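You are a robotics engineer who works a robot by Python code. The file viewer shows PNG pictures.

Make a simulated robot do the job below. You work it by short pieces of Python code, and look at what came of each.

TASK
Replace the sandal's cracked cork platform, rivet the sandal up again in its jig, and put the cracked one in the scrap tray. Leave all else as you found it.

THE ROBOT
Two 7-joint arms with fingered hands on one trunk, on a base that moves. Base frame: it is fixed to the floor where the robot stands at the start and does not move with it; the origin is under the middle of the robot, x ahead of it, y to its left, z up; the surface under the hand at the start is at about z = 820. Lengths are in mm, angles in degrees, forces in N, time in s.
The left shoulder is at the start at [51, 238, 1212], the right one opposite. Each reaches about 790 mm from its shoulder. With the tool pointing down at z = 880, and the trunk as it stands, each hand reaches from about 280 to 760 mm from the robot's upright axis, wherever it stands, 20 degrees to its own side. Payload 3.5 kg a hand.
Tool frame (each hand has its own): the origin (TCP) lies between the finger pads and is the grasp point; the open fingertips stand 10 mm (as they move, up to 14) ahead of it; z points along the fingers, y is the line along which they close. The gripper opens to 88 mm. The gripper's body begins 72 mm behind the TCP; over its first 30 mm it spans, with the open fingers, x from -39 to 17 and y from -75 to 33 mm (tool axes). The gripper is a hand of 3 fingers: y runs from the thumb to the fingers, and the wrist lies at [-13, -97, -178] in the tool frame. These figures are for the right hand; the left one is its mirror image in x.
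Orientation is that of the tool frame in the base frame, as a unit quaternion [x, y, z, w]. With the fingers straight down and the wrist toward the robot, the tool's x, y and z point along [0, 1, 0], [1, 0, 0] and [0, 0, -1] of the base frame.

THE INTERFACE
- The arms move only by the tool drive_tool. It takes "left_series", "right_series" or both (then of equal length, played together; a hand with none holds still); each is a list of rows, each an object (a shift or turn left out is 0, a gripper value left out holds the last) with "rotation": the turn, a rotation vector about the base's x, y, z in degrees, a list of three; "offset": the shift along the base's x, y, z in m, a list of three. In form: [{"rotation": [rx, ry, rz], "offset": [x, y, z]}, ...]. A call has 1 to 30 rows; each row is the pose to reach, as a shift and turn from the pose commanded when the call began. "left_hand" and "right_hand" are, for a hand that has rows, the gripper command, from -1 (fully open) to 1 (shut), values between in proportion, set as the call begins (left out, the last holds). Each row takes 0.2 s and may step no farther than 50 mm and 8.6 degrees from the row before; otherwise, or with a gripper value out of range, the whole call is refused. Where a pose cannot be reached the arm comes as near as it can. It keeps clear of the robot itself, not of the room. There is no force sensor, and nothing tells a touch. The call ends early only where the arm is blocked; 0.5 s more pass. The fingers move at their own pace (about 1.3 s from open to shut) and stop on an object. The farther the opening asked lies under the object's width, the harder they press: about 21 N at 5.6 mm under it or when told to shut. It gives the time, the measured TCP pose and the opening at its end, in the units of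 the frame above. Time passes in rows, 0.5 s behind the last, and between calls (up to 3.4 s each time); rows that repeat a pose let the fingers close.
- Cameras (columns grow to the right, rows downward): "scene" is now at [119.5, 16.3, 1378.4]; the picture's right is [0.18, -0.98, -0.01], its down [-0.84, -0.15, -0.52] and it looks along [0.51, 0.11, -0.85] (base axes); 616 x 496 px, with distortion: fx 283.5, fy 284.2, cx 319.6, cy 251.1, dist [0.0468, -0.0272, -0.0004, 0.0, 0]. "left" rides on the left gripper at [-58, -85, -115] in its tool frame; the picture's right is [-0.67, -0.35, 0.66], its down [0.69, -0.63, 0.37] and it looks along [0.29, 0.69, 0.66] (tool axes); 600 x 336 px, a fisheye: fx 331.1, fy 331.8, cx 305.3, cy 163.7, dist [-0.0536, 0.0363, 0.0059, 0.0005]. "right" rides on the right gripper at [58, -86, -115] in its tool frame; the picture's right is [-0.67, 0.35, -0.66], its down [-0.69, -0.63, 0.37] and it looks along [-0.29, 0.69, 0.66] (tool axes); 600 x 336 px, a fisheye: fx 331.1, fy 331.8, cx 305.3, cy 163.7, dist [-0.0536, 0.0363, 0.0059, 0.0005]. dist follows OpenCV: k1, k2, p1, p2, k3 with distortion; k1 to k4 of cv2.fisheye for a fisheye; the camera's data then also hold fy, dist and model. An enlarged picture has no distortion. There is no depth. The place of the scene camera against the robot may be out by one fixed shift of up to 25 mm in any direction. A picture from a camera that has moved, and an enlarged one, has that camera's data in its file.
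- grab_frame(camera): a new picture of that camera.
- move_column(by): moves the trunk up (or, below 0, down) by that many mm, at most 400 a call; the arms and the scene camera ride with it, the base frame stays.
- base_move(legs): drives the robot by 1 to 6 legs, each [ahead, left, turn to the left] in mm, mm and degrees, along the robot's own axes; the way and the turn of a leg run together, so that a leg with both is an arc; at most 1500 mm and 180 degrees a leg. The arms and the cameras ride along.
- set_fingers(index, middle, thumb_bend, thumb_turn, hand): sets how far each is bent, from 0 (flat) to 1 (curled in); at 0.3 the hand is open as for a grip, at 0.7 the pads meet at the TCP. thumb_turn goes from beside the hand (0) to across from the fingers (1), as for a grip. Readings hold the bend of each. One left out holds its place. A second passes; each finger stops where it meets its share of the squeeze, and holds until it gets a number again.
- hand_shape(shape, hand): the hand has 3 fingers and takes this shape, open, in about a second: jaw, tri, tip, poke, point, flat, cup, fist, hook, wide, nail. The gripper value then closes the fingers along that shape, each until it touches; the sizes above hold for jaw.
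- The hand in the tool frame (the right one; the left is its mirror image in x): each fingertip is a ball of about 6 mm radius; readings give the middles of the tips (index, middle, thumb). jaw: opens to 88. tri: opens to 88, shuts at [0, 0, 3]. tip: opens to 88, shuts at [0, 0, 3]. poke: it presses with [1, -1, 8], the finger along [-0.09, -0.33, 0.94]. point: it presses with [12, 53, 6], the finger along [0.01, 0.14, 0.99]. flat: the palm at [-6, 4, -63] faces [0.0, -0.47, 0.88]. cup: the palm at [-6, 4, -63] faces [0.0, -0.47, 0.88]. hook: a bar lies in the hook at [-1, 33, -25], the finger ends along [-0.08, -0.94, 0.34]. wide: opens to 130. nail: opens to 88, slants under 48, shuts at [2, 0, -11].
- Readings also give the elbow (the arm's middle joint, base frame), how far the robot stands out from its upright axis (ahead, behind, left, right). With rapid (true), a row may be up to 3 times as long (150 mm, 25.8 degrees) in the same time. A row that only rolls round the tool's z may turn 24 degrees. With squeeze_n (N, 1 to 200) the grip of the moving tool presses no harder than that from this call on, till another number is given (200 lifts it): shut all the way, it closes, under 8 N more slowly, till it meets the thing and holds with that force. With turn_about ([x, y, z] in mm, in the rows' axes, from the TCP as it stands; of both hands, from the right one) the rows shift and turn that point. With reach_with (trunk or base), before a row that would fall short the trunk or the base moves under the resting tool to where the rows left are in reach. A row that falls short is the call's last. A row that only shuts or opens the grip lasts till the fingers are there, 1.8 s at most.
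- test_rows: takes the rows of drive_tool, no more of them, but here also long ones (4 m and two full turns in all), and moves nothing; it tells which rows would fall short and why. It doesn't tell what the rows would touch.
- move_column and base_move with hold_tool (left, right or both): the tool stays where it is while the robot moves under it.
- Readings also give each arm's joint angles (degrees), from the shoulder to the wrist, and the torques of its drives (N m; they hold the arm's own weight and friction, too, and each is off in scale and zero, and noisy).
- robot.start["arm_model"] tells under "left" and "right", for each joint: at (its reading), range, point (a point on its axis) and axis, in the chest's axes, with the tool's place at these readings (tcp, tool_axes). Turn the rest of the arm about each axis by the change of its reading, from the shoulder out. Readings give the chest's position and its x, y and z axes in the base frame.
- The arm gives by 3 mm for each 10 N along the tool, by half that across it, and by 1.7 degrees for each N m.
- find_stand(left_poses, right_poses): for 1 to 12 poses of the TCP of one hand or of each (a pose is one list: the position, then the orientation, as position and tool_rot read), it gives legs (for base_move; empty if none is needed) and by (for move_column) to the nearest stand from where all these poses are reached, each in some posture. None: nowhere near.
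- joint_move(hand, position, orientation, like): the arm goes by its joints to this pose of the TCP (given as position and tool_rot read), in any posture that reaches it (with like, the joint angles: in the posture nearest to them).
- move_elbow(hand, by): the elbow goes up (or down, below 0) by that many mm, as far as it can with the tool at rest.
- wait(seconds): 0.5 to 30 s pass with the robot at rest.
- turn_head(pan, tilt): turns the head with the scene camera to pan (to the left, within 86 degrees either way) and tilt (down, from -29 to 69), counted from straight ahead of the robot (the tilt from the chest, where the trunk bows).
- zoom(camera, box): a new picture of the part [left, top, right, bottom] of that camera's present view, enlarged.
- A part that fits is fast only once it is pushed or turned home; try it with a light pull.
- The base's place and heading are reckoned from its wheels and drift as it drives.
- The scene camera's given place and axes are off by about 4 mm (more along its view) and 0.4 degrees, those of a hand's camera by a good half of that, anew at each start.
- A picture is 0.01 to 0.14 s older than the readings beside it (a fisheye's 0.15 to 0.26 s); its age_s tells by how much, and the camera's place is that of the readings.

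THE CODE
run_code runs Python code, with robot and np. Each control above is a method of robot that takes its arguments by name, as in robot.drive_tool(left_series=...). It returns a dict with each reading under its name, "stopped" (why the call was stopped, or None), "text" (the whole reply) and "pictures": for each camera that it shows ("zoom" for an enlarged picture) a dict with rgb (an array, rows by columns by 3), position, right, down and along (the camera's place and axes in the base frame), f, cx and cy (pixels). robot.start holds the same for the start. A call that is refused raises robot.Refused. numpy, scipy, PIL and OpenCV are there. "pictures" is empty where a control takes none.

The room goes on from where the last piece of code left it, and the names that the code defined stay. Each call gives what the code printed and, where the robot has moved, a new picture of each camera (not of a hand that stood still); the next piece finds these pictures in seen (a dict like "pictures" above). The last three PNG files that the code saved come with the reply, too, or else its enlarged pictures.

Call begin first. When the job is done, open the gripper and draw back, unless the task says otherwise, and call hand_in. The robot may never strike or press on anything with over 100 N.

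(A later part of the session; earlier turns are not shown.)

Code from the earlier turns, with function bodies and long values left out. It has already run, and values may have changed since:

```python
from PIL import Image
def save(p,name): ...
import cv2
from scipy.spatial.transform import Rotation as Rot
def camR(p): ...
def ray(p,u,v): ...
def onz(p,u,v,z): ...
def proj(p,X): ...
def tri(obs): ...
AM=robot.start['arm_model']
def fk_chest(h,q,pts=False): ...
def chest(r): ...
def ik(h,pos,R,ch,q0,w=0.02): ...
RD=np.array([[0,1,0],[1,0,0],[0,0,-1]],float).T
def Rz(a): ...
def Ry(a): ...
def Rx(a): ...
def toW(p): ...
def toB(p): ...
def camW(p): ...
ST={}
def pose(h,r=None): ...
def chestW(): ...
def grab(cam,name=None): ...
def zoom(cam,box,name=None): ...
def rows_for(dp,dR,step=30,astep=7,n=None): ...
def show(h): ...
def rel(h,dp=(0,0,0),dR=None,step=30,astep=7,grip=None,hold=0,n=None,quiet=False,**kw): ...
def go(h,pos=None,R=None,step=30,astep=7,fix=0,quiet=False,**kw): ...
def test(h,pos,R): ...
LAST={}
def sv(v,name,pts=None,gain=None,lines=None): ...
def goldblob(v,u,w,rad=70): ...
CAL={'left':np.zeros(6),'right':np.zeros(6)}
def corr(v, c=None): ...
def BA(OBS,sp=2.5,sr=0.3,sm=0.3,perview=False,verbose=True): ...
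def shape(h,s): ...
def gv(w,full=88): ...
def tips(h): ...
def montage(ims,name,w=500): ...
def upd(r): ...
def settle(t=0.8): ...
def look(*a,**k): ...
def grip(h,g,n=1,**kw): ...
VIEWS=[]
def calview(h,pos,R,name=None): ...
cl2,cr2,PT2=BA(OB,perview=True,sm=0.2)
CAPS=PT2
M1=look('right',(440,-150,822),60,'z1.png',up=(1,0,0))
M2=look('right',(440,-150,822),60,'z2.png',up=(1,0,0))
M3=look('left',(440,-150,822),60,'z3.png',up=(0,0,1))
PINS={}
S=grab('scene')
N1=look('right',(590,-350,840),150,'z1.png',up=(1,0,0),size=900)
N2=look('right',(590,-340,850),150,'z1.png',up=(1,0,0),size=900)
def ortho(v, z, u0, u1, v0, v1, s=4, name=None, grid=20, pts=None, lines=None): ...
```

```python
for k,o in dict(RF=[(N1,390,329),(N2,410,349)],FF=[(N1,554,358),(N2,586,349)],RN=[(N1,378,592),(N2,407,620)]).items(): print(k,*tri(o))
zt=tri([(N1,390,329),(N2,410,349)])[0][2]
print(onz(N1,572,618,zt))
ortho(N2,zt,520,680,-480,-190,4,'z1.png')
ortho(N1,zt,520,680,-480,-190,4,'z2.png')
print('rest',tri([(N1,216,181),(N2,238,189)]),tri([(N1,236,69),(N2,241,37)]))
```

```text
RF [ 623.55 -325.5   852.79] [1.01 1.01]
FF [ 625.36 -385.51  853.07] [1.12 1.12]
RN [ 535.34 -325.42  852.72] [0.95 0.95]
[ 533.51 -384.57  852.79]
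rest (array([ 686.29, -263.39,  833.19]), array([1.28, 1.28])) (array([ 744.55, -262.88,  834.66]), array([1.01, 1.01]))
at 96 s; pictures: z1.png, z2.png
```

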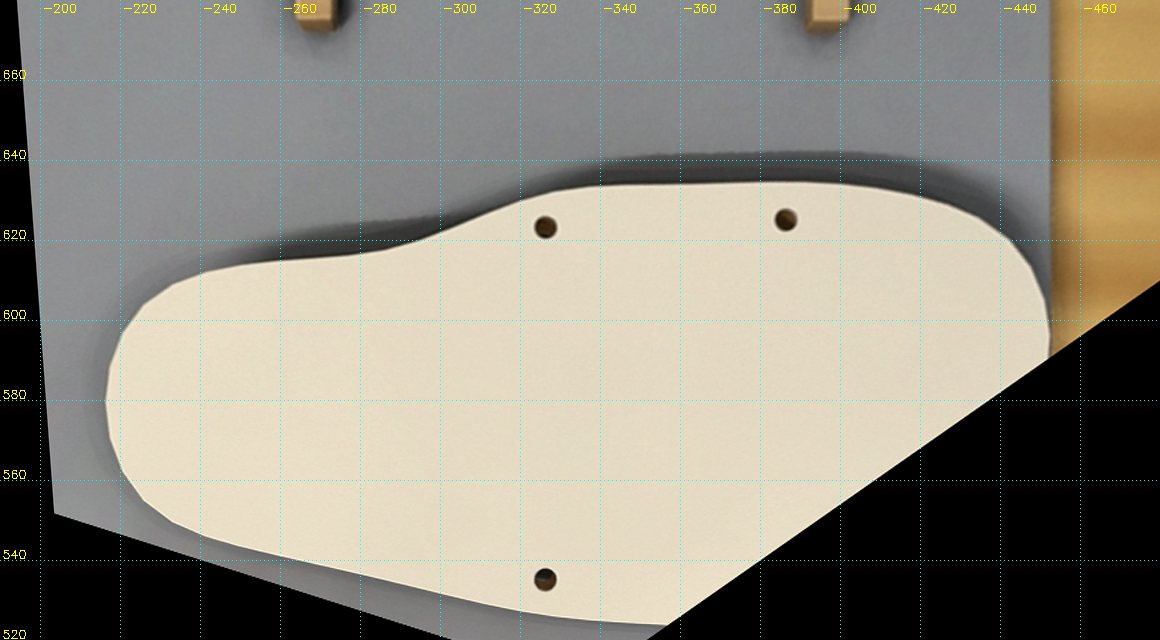

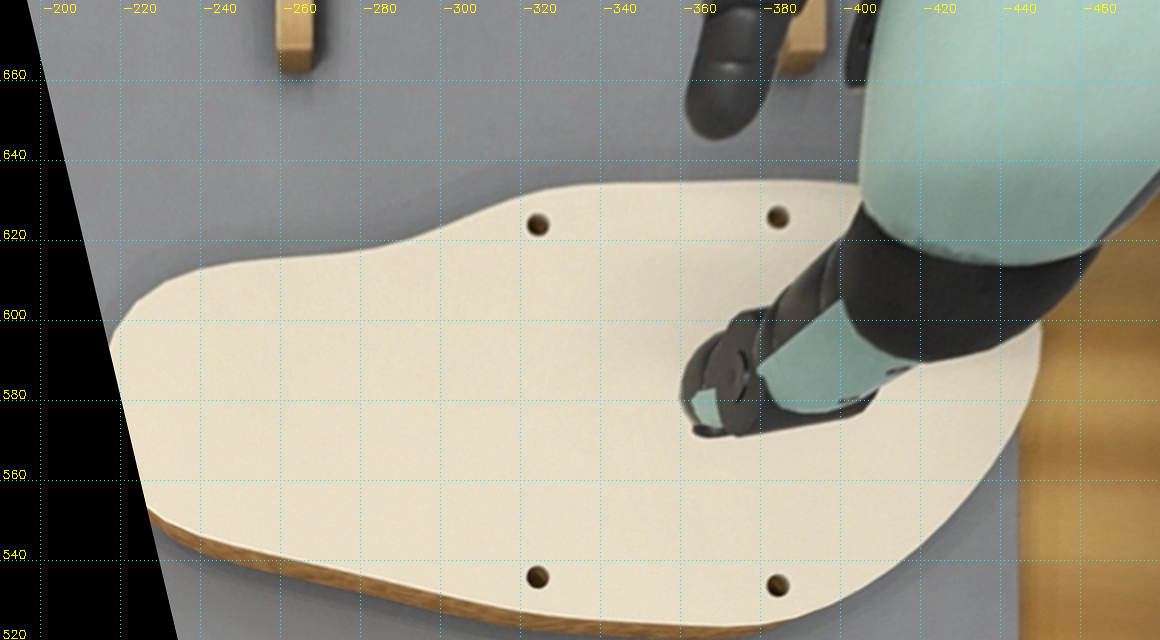

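```python
go('right',(470,-120,980),Rz(60)@RD)
RRN=Ry(-12)@Rz(90)@RD
go('right',(387,100,960),RRN)
shape('left','poke')
RLP=Rx(-22)@Rz(-85)@RD
go('left',(412,225,905),RLP)
settle(); print(tips('left'),ST['left_fingertips'],ST['left_bend'])
v=look('scene',(410,180,920),110); sv(v,'z1.png')
v=look('right',(412,225,915),60); sv(v,'z2.png',pts=tips('left'))
```

```text
right pos [ 470.2 -118.7  978.7] rot [ 0.3 -0.2 60.1] w 30.4 elbow [ 235. -378. 1024.] q [40.2, 35.8, -21.0, 109.4, 94.1, -102.4, 20.5] chestz 1206.7 stopped None
right pos [384.1  98.5 959.1] rot [-9.5 -9.4 89.4] w 30.4 elbow [ 276. -245. 1011.] q [50.4, 12.3, -45.2, 107.3, 77.2, -98.0, 12.5] chestz 1206.0 stopped None
poke 0.0 [0.67, 0.91, 1.0, 0.94] [[-0.6, 6.3, 3.3], [7.0, -3.4, -36.6], [-9.7, 2.0, -31.7]]
left pos [413.7 224.1 906.5] rot [-17.5 -16.4 -83.7] w 0.0 elbow [134. 384. 957.] q [17.9, 29.0, 5.6, 97.2, 126.5, -116.5, -26.9] chestz 1206.3 stopped None
[[411.87 222.09 904.35]
 [420.04 241.89 942.56]
 [408.78 238.33 938.55]] [[-1.8, 0.8, 2.8], [6.9, -2.6, -40.0], [-4.5, -1.8, -35.0]] [0.71, 0.93, 1.0, 1.0]
at 106 s; pictures: scene, right, left, z1.png, z2.png
```

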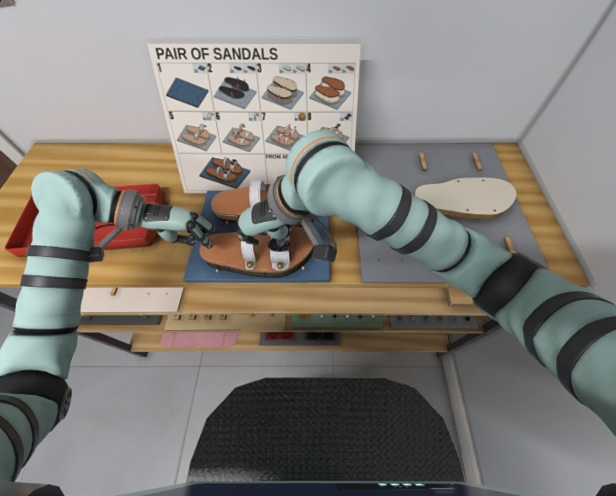

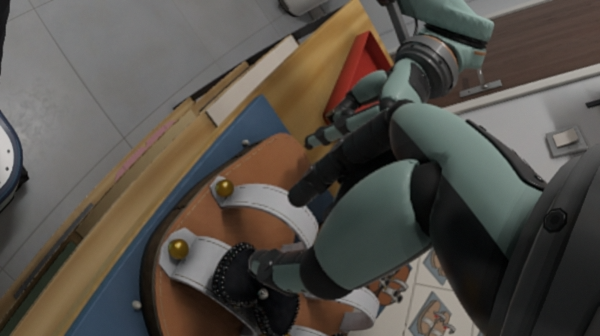

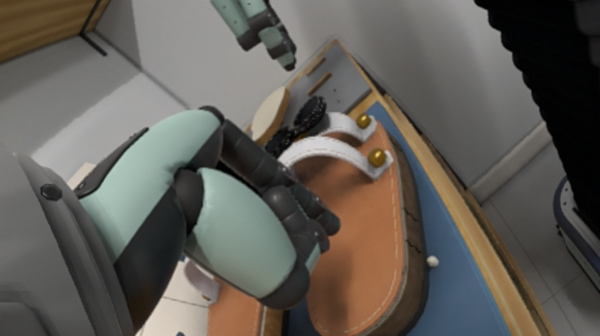

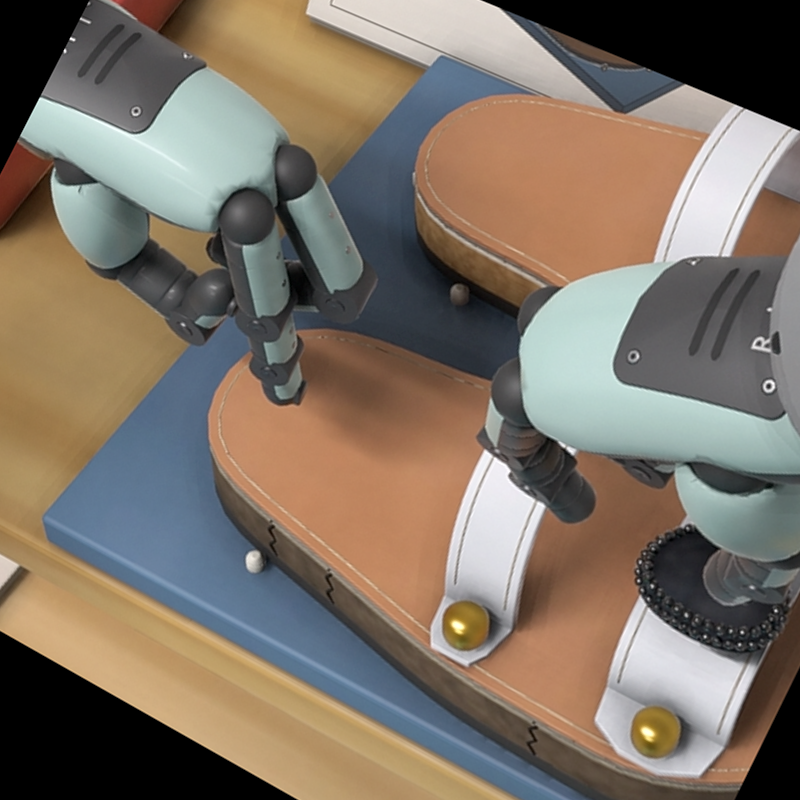

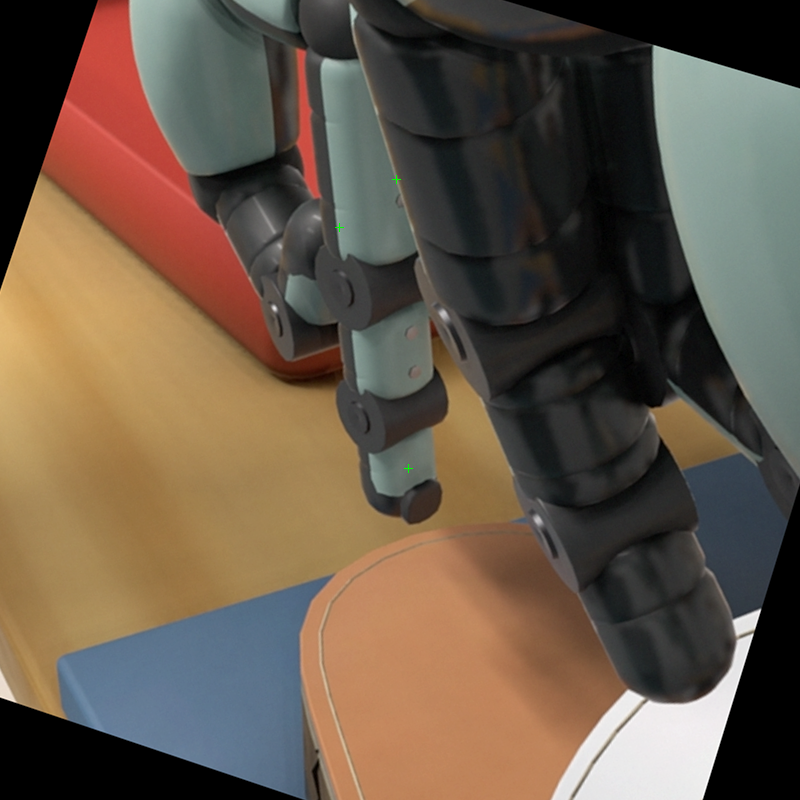

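```python
def jac(h):
    c,C=chestW(); q=ST[h+'_joint angles']; m=AM[h]; R=np.eye(3); t=np.zeros(3); P=[];A=[]
    for i in range(7):
        a=np.array(m['axis'][i],float); a/=np.linalg.norm(a); p=np.array(m['point'][i],float)
        P.append(R@p+t);A.append(R@a)
        Ri=Rot.from_rotvec(a*np.radians(q[i]-m['at'][i])).as_matrix(); t=R@(p-Ri@p)+t; R=R@Ri
    tcp=R@np.array(m['tcp'])+t
    return np.array([C@np.cross(a,(tcp-p)/1000) for a,p in zip(A,P)])
def tq(h): return np.array(ST[h+'_joint torques'])
def force(h,t0):
    J=jac(h); w=1/np.array([.4,.4,.25,.25,.06,.06,.06])
    return -np.linalg.lstsq(J*w[:,None],(tq(h)-t0)*w,rcond=None)[0]
def steps(h,d,n,t0=None,ref=None):
    p0=pose(h)[0] if ref is None else ref; t0=tq(h) if t0 is None else t0; d=np.array(d,float)
    for i in range(n):
        r=rel(h,d,quiet=True,hold=1); p=pose(h)[0]
        print(i,'pos',p.round(1),'lag',(p-p0-d*(i+1)).round(1),'F',force(h,t0).round(1),'w',ST[h+'_gripper_width'],'tips',ST[h+'_fingertips'][0],ST[h+'_fingertips'][2],'dT',(tq(h)-t0).round(2))
        if r['stopped']: break
go('left',(412,215,885),RLP)
rel('left',(0,0,-3),hold=1)
steps('left',(0,0,-2),7)
```

```text
left pos [410.6 214.4 885.7] rot [-18.2 -15.8 -83.7] w 0.0 elbow [136. 370. 946.] q [17.0, 26.5, 4.9, 95.4, 123.6, -115.8, -29.7] chestz 1206.3 stopped None
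left pos [410.4 213.8 882. ] rot [-18.2 -15.8 -83.7] w 0.0 elbow [132. 370. 947.] q [16.9, 26.3, 4.9, 95.1, 123.3, -115.7, -30.2] chestz 1206.3 stopped None
0 pos [410.  214.9 880.7] lag [-0.3  1.2  0.7] F [-1.2  1.6  1.3] w 0.0 tips [-1.8, 0.8, 2.8] [-4.5, -1.8, -35.0] dT [ 0.26 -0.86 -0.41  0.21 -0.1   0.09  0.02]
1 pos [410.5 214.7 877.1] lag [ 0.1  0.9 -0.9] F [-1.   0.7  0.5] w 0.0 tips [-1.8, 0.8, 2.8] [-4.5, -1.8, -35.0] dT [ 0.22 -0.85  0.    0.57 -0.1   0.08  0.04]
2 pos [409.9 214.9 874.9] lag [-0.4  1.1 -1.1] F [-1.4  1.8  1.6] w 0.0 tips [-1.8, 0.8, 2.8] [-4.5, -1.8, -35.0] dT [ 0.14 -0.7  -0.61  0.39 -0.14  0.12  0.03]
3 pos [410.2 213.9 873.1] lag [-0.2  0.2 -0.9] F [-0.9  0.9  0.8] w 0.0 tips [-1.8, 0.8, 2.8] [-4.5, -1.8, -35.0] dT [ 0.29 -1.02 -0.02  0.18 -0.09  0.04  0.01]
4 pos [410.6 214.  873. ] lag [0.2 0.2 1. ] F [-0.4  0.7  1.4] w 0.0 tips [-1.8, 0.8, 2.8] [-4.5, -1.8, -35.0] dT [ 0.59 -0.48 -0.57  0.5  -0.22 -0.11  0.1 ]
5 pos [410.5 214.2 872.8] lag [0.1 0.5 2.8] F [ 0.5 -0.5  4. ] w 0.0 tips [-1.8, 0.8, 2.8] [-4.5, -1.8, -35.0] dT [-0.56  0.2  -0.73 -1.13 -0.62 -0.63 -0.1 ]
6 pos [410.  212.9 872.7] lag [-0.4 -0.9  4.7] F [ 0.5 -1.3  7.8] w 0.0 tips [-2.1, 0.1, 2.2] [-5.2, -2.7, -35.3] dT [-2.76  0.15 -0.92 -1.76 -1.31 -1.11 -0.14]
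at 111 s; pictures: scene, left
```

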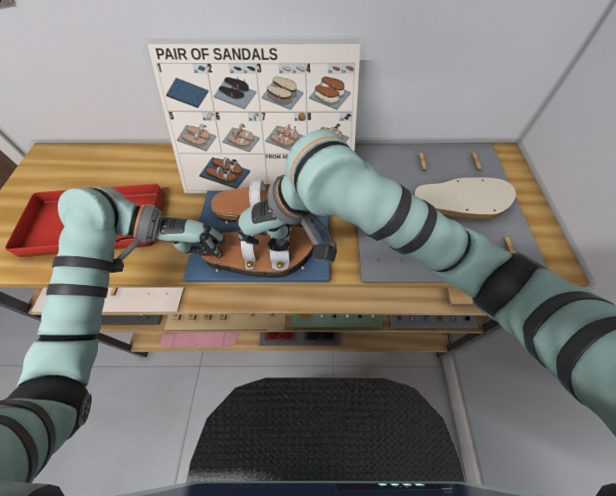

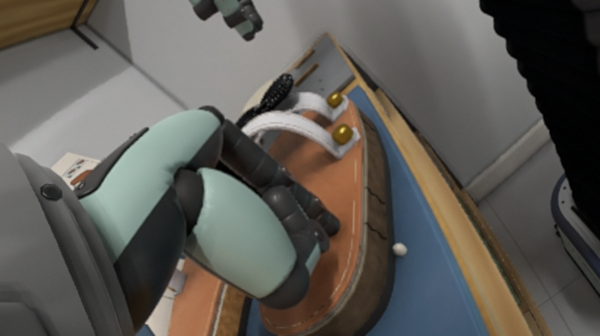

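```python
grip('right',gv(22))
def tcp_for(X,R,off=(0,0,3)): return np.array(X,float)-R@np.array(off,float)
go('right',tcp_for((386.7,147.1,925),RRN),RRN)
go('right',tcp_for((386.7,147.1,893),RRN),RRN,step=12,fix=1)
v=look('left',(386.7,147,885),30); sv(v,'z1.png',pts=np.r_[tips('right'),[CAPS['RN']]])
v=look('right',(386.7,147,885),35); sv(v,'z2.png',pts=np.r_[tips('right'),[CAPS['RN']]])
v=look('scene',(393,145,885),55); sv(v,'z3.png')
print(tips('right'))
```

```text
grip 0.5 w 20.8 [0.6, 0.93, 0.61, 1.0] [[0.4, 16.5, 2.5], [-7.0, -2.8, -39.6], [0.0, -16.6, 3.1]] [383.6  98.4 959.3]
right pos [390.  146.6 928.7] rot [-9.6 -9.3 89.4] w 21.0 elbow [ 299. -223. 1037.] q [58.1, 10.5, -56.1, 96.5, 72.0, -82.4, 11.5] chestz 1206.6 stopped None
right pos [386.  146.8 896.2] rot [-9.2 -9.4 89.4] w 21.0 elbow [ 285. -226. 1020.] q [54.5, 9.9, -58.1, 94.2, 67.8, -77.7, 7.8] chestz 1205.7 stopped None
[[385.94 163.23 893.41]
 [384.42 143.83 936.09]
 [386.32 130.13 892.82]]
at 116 s; pictures: scene, right, z1.png, z2.png, z3.png
```

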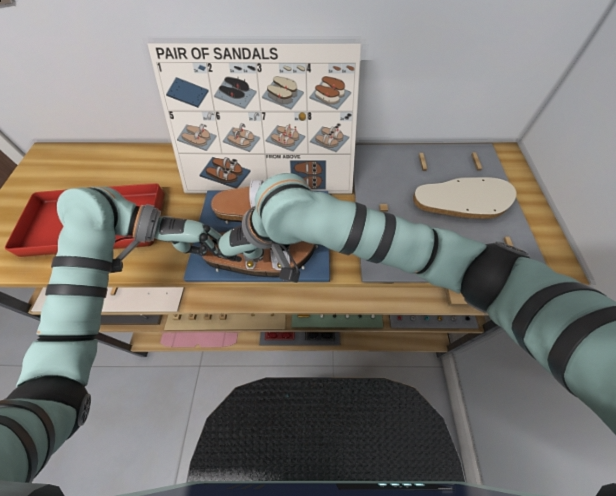

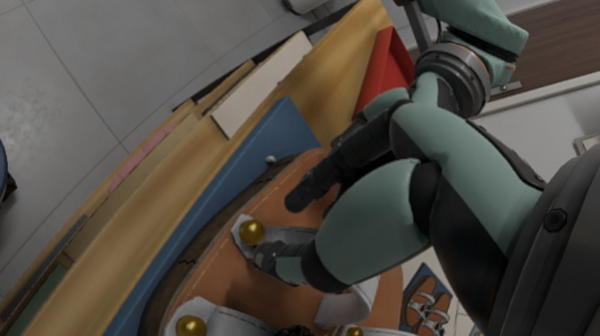

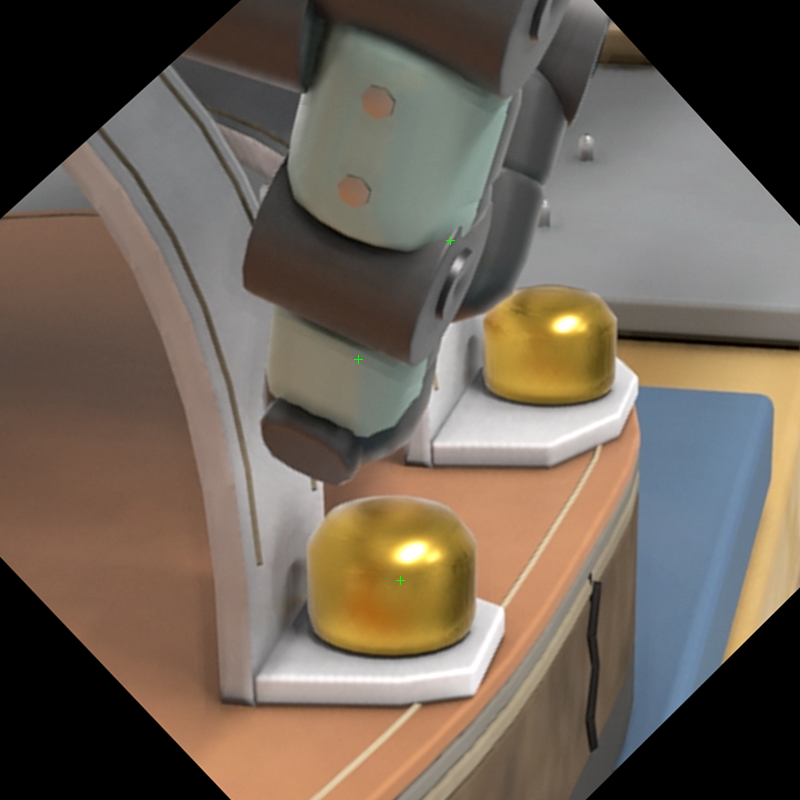

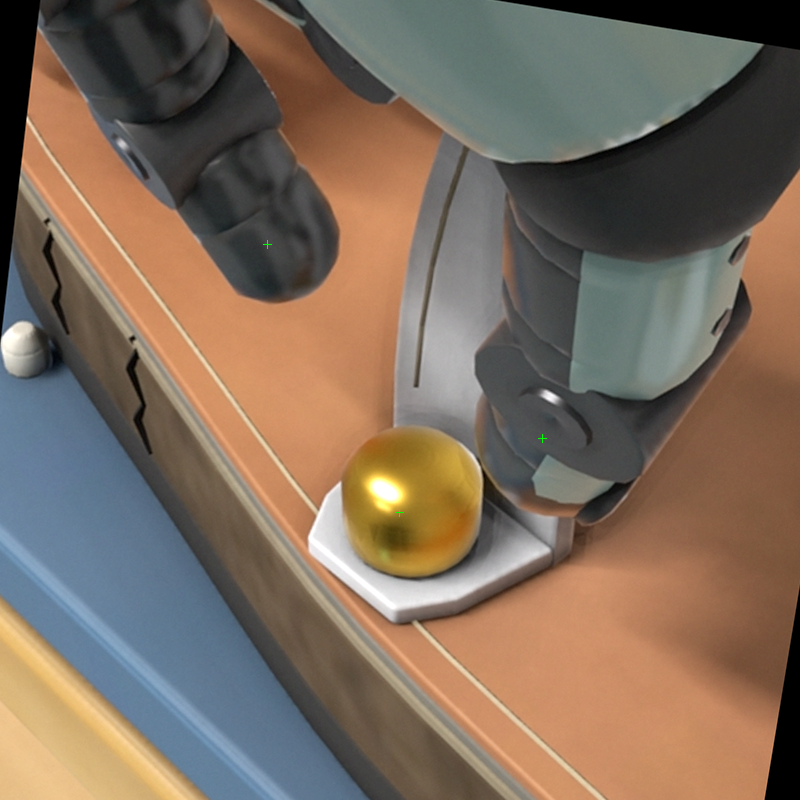

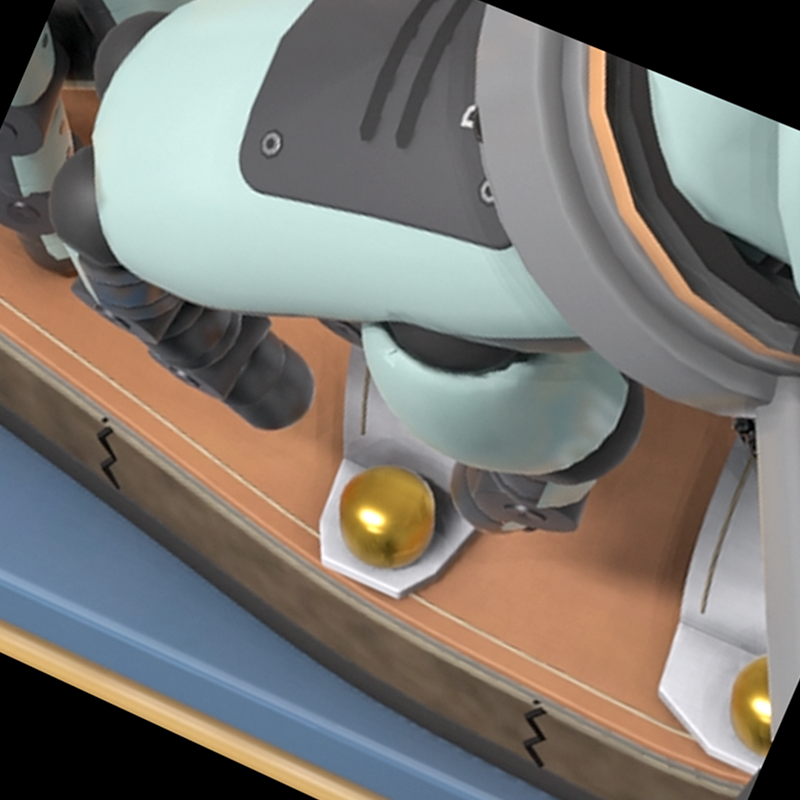

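```python
L,R_=LAST['left'],LAST['right']
gi=tri([(L,349,382),(R_,279,242)]); gt=tri([(L,449,245),(R_,544,449)]); gc=tri([(L,391,577),(R_,412,501)])
print(gi,gt,gc)
p,R=pose('right')
print('in tool',(gi[0]-p)@R,(gt[0]-p)@R,'cap rel',gc[0]-CAPS['RN'])
print('mid-cap',(gi[0]+gt[0])/2-gc[0])
```

```text
(array([387.01, 163.49, 892.17]), array([0.63, 0.63])) (array([386.32, 129.7 , 892.16]), array([0.21, 0.21])) (array([387.81, 146.89, 870.71]), array([0.42, 0.42]))
in tool [-0.39 16.76  3.94] [  0.14 -17.03   3.75] cap rel [ 1.11 -0.22  0.34]
mid-cap [-1.15 -0.29 21.46]
at 116 s; pictures: none, as the robot has not moved
```

```python
rel('right',(1.0,0.3,-12),step=6,hold=1)
steps('right',(0,0,-2),4)
v=look('left',(386.7,147,873),22); sv(v,'z1.png',pts=np.r_[tips('right'),[CAPS['RN']]])
v=look('right',(386.7,147,873),28); sv(v,'z2.png',pts=np.r_[tips('right'),[CAPS['RN']]])
```

```text
right pos [387.1 148.  883.1] rot [-9.3 -9.4 89.4] w 21.0 elbow [ 281. -221. 1014.] q [53.5, 9.5, -58.7, 92.5, 66.4, -75.7, 6.0] chestz 1205.7 stopped None
0 pos [386.4 149.5 881.2] lag [-0.7  1.5  0.1] F [-0.1  0.1  0.1] w 21.0 tips [0.4, 16.5, 2.5] [0.0, -16.6, 3.1] dT [-0.19  0.22  0.07 -0.08 -0.01 -0.01 -0.01]
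1 pos [386.3 148.1 880.8] lag [-0.8  0.1  1.7] F [0.  0.1 0.1] w 21.0 tips [0.4, 16.5, 2.5] [0.0, -16.6, 3.1] dT [-0.25  0.26 -0.02  0.01  0.   -0.01 -0.01]
2 pos [386.8 148.3 878.6] lag [-0.2  0.3  1.5] F [0.1 0.2 0.3] w 21.0 tips [0.4, 16.5, 2.5] [0.0, -16.6, 3.1] dT [-0.39  0.46 -0.1  -0.03  0.02 -0.02 -0.01]
3 pos [387.1 147.9 876.1] lag [ 0.  -0.1  1. ] F [0.1 0.4 0.2] w 21.0 tips [0.4, 16.5, 2.5] [0.0, -16.6, 3.1] dT [-0.65  0.53 -0.23  0.27 -0.05 -0.06  0.03]
at 121 s; pictures: scene, right, z1.png, z2.png
```

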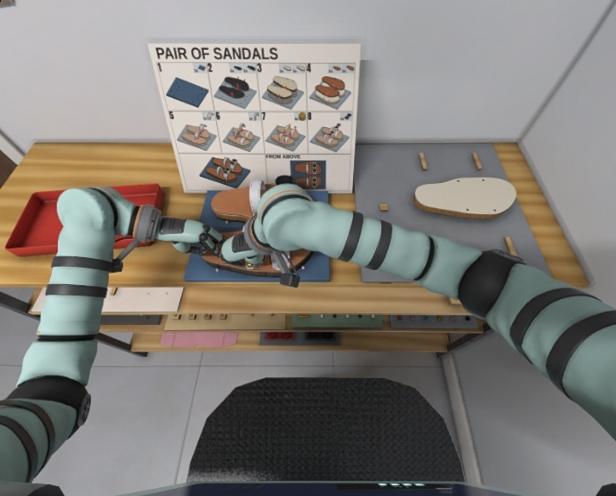

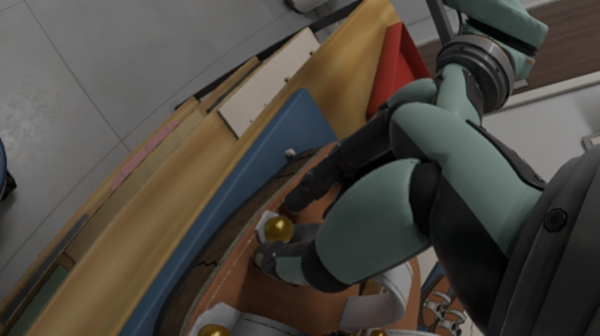

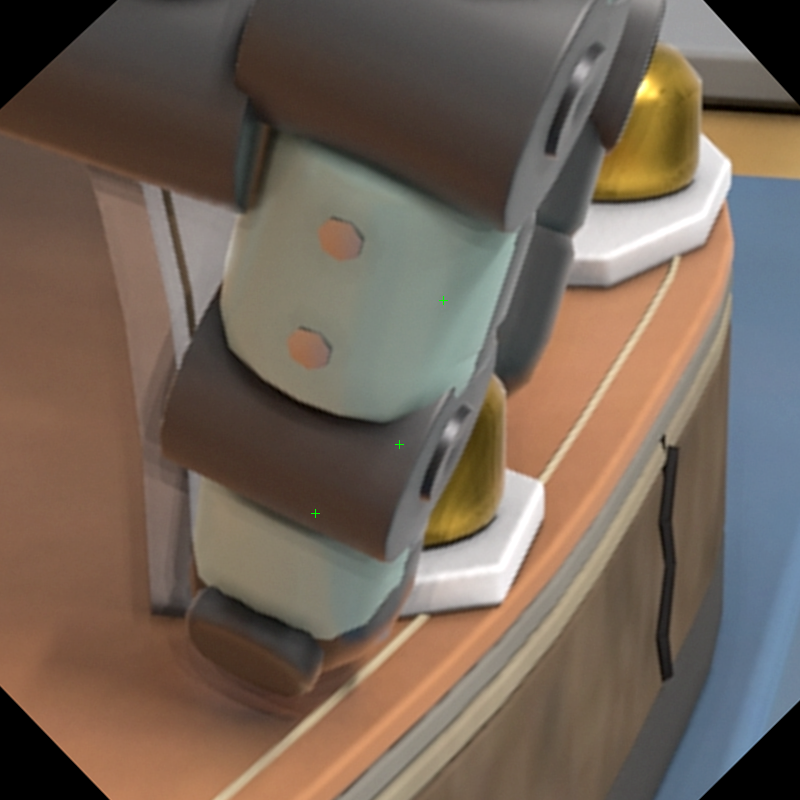

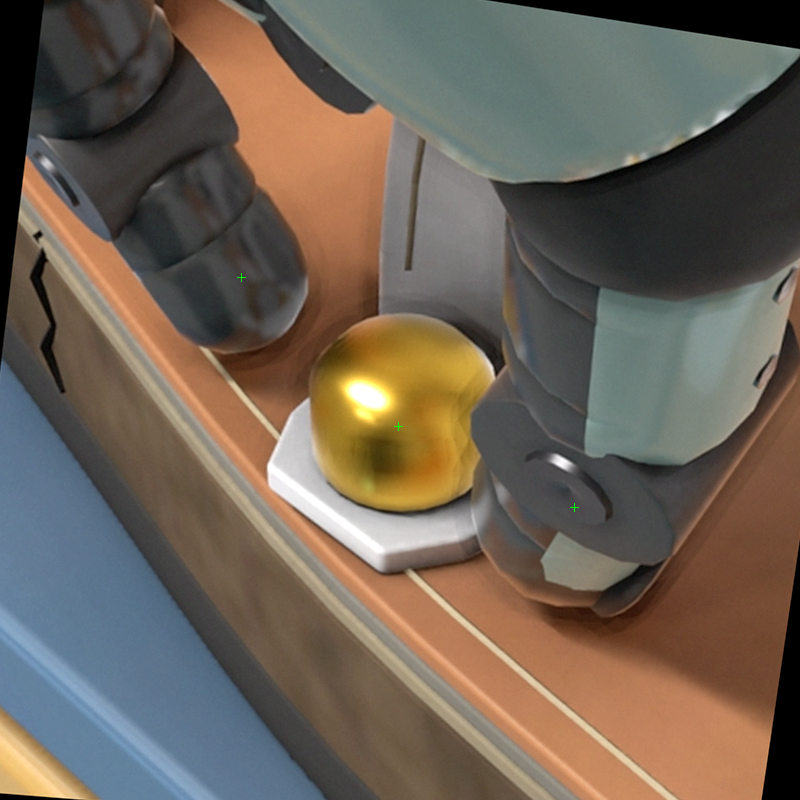

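```python
R_=LAST['right']; p,R=pose('right'); X=onz(R_,404,413,870.0); print('cap',X,'rel to ball mid',X-(p+R@[0,0,3.85]))
rel('right',(0,-0.5,-0.7),hold=1)
t0=tq('right')
grip('right',1,squeeze_n=7)
print(force('right',t0))
v=look('left',(386.7,147,873),22); sv(v,'z1.png',pts=np.r_[tips('right'),[CAPS['RN']]])
v=look('right',(386.7,147,873),28); sv(v,'z2.png',pts=np.r_[tips('right'),[CAPS['RN']]])
```

```text
cap [388.24 148.11 870.  ] rel to ball mid [ 0.42  0.24 -2.33]
right pos [386.6 147.3 876.9] rot [-9.2 -9.4 89.4] w 21.0 elbow [ 278. -223. 1015.] q [52.8, 9.5, -59.1, 91.9, 65.6, -74.6, 5.0] chestz 1205.7 stopped None
grip 1 w 6.2 [0.66, 0.99, 0.68, 1.0] [[1.2, 9.4, 3.2], [-6.8, -3.4, -47.6], [-2.0, -10.8, 3.1]] [386.6 147.1 876.6]
[ 1.05 -1.09  1.48]
at 124 s; pictures: scene, right, z1.png, z2.png
```

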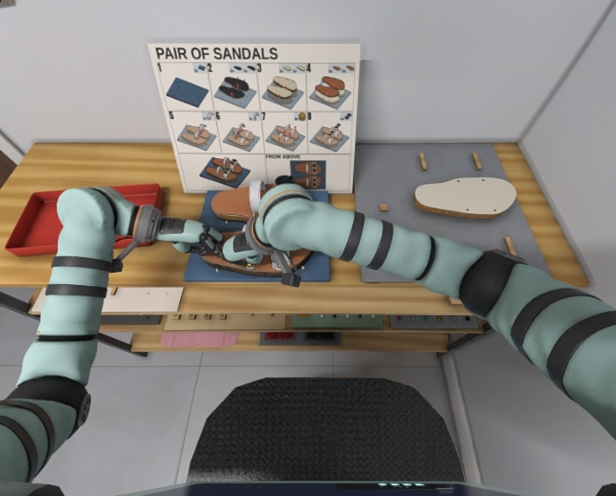

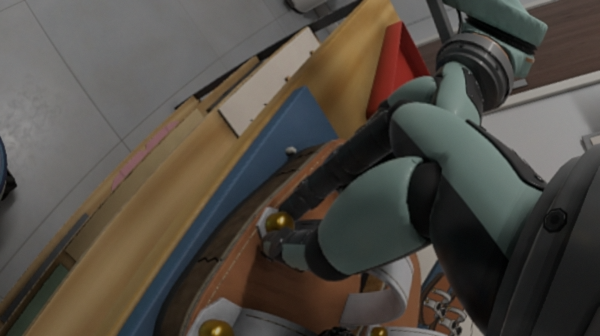

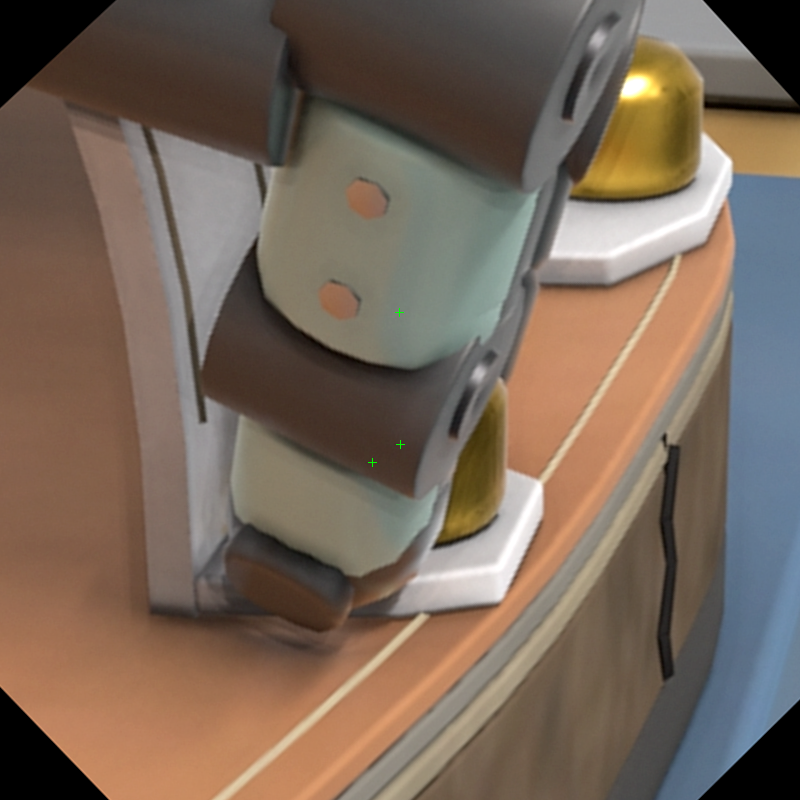

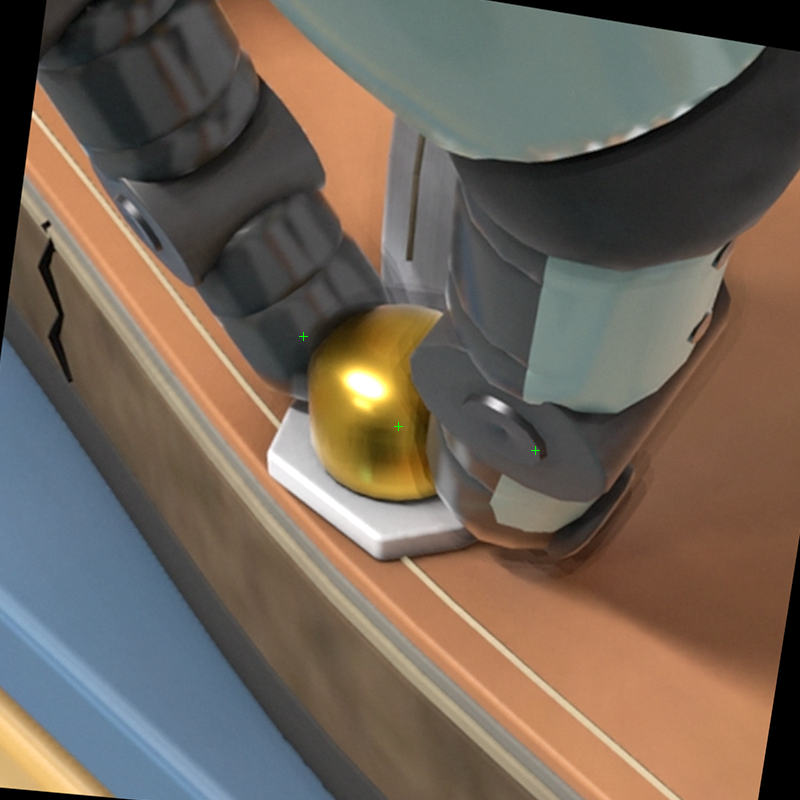

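```python
rel('left',(0,0,-1.5),hold=1)
grip('right',1,squeeze_n=14)
t1=tq('right')
steps('right',(0,0,1.5),4,t0=t0)
v=look('left',(386.7,147,873),22); sv(v,'z1.png')
v=look('right',(386.7,147,873),28); sv(v,'z2.png')
```

```text
left pos [410.3 217.1 870.4] rot [-18.2 -16.2 -83.7] w 0.0 elbow [134. 366. 942.] q [16.8, 24.5, 5.9, 93.0, 122.2, -116.8, -31.9] chestz 1206.8 stopped None
grip 1 w 5.2 [0.66, 1.0, 0.69, 1.0] [[1.9, 9.7, 2.1], [-6.7, -2.1, -48.7], [-1.3, -10.4, 3.3]] [387.  146.8 876.7]
0 pos [386.9 146.6 876.9] lag [-0.2 -0.2 -1.3] F [ 4.  -0.3 -0. ] w 5.1 tips [1.9, 9.7, 2.1] [0.3, -9.5, 2.9] dT [-0.9  -1.59 -1.55  1.55  0.66  0.22  0.27]
1 pos [387.8 146.9 876.9] lag [ 0.8  0.1 -2.8] F [ 3.7 -1.5 -1.8] w 5.0 tips [1.9, 9.7, 2.1] [0.3, -9.5, 2.9] dT [-0.15 -3.05 -0.73  1.99  0.67  0.5   0.24]
2 pos [387.5 148.  877.7] lag [ 0.5  1.2 -3.5] F [ 3.5 -1.  -4.2] w 5.0 tips [1.6, 9.0, 2.9] [0.3, -9.5, 2.9] dT [ 0.16 -2.61  0.09  2.66  0.59  0.65  0.27]
3 pos [385.9 148.4 884.3] lag [-1.1  1.6  1.6] F [-0.7 -2.3  6.6] w 4.4 tips [9.0, 1.4, 1.0] [-2.0, -3.8, 1.1] dT [-1.46  0.54 -2.35 -0.98 -0.08 -0.2   0.  ]
at 129 s; pictures: scene, right, z1.png, z2.png
```

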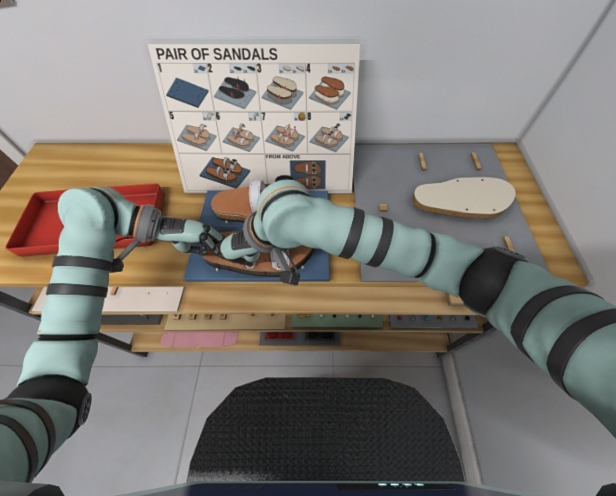

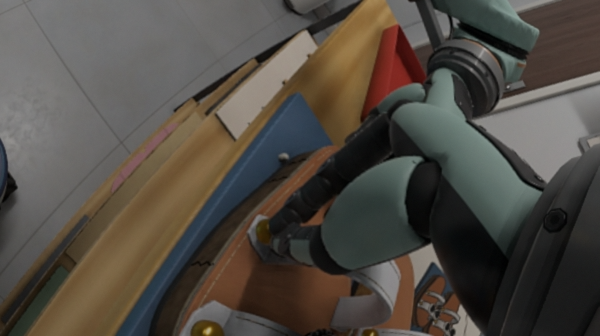

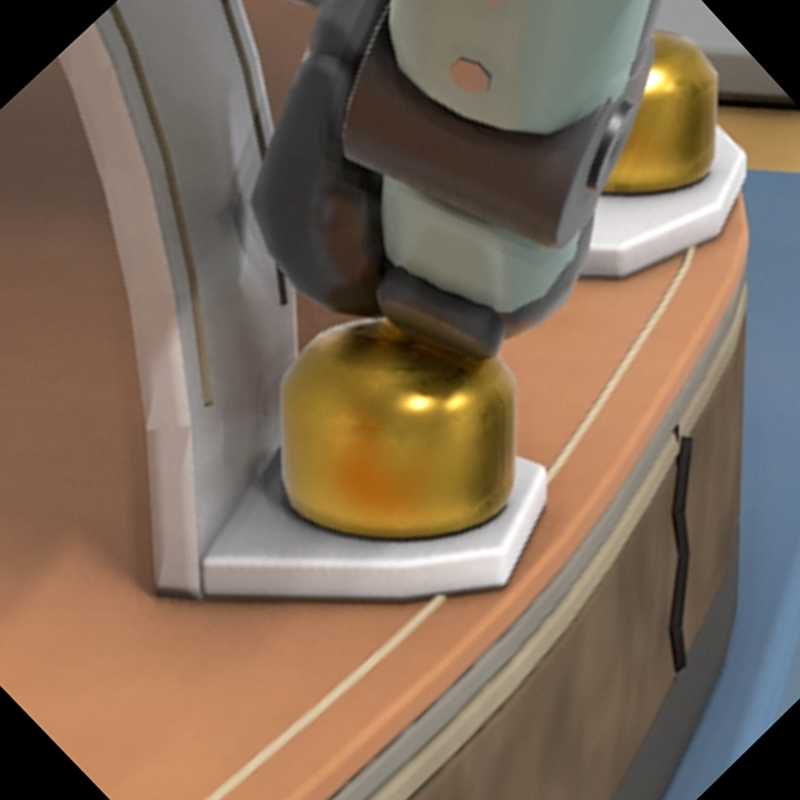

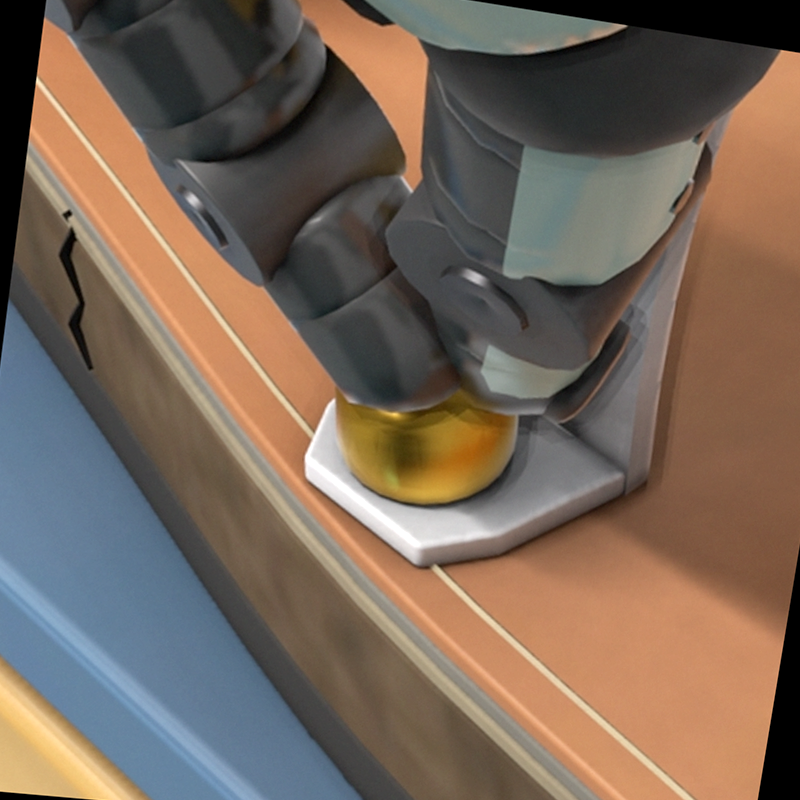

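```python
def onv(p,u,w,vv):
    o,d=ray(p,u,w); return o+d*(vv-o[1])/d[1]
def onu(p,u,w,uu):
    o,d=ray(p,u,w); return o+d*(uu-o[0])/d[0]
grip('right',gv(20),squeeze_n=14)
rel('right',(0,0,8),hold=1)
show('left'); print(ST['left_fingertips'],ST['left_bend'],tq('left'))
v=look('left',(386.7,147,873),22); sv(v,'z1.png'); Lk=v
v=look('right',(410,205,880),45); sv(v,'z2.png')
v=look('scene',(410,190,880),60); sv(v,'z3.png')
```

```text
grip 0.545 w 20.1 [0.6, 0.93, 0.6, 1.0] [[-0.5, 15.1, 4.3], [-6.9, -3.2, -40.7], [0.3, -17.1, 2.2]] [387.4 148.5 882.2]
right pos [386.3 148.8 891.1] rot [-9.2 -9.4 89.4] w 20.1 elbow [ 284. -227. 1021.] q [54.2, 9.8, -58.5, 93.3, 67.2, -76.6, 6.8] chestz 1205.6 stopped None
left pos [410.8 213.9 871.2] rot [-18.1 -16.1 -83.7] w 0.0 elbow [131. 365. 944.] q [16.8, 24.5, 5.9, 93.0, 122.3, -116.8, -32.0] chestz 1205.6 stopped None
[[-0.6, 2.8, 3.3], [6.9, -2.6, -40.0], [-5.2, -2.7, -35.3]] [0.68, 0.93, 1.0, 1.0] [ 6.68  5.34 -0.38  2.99 -0.91 -0.81  0.  ]
at 133 s; pictures: scene, right, z1.png, z2.png, z3.png
```

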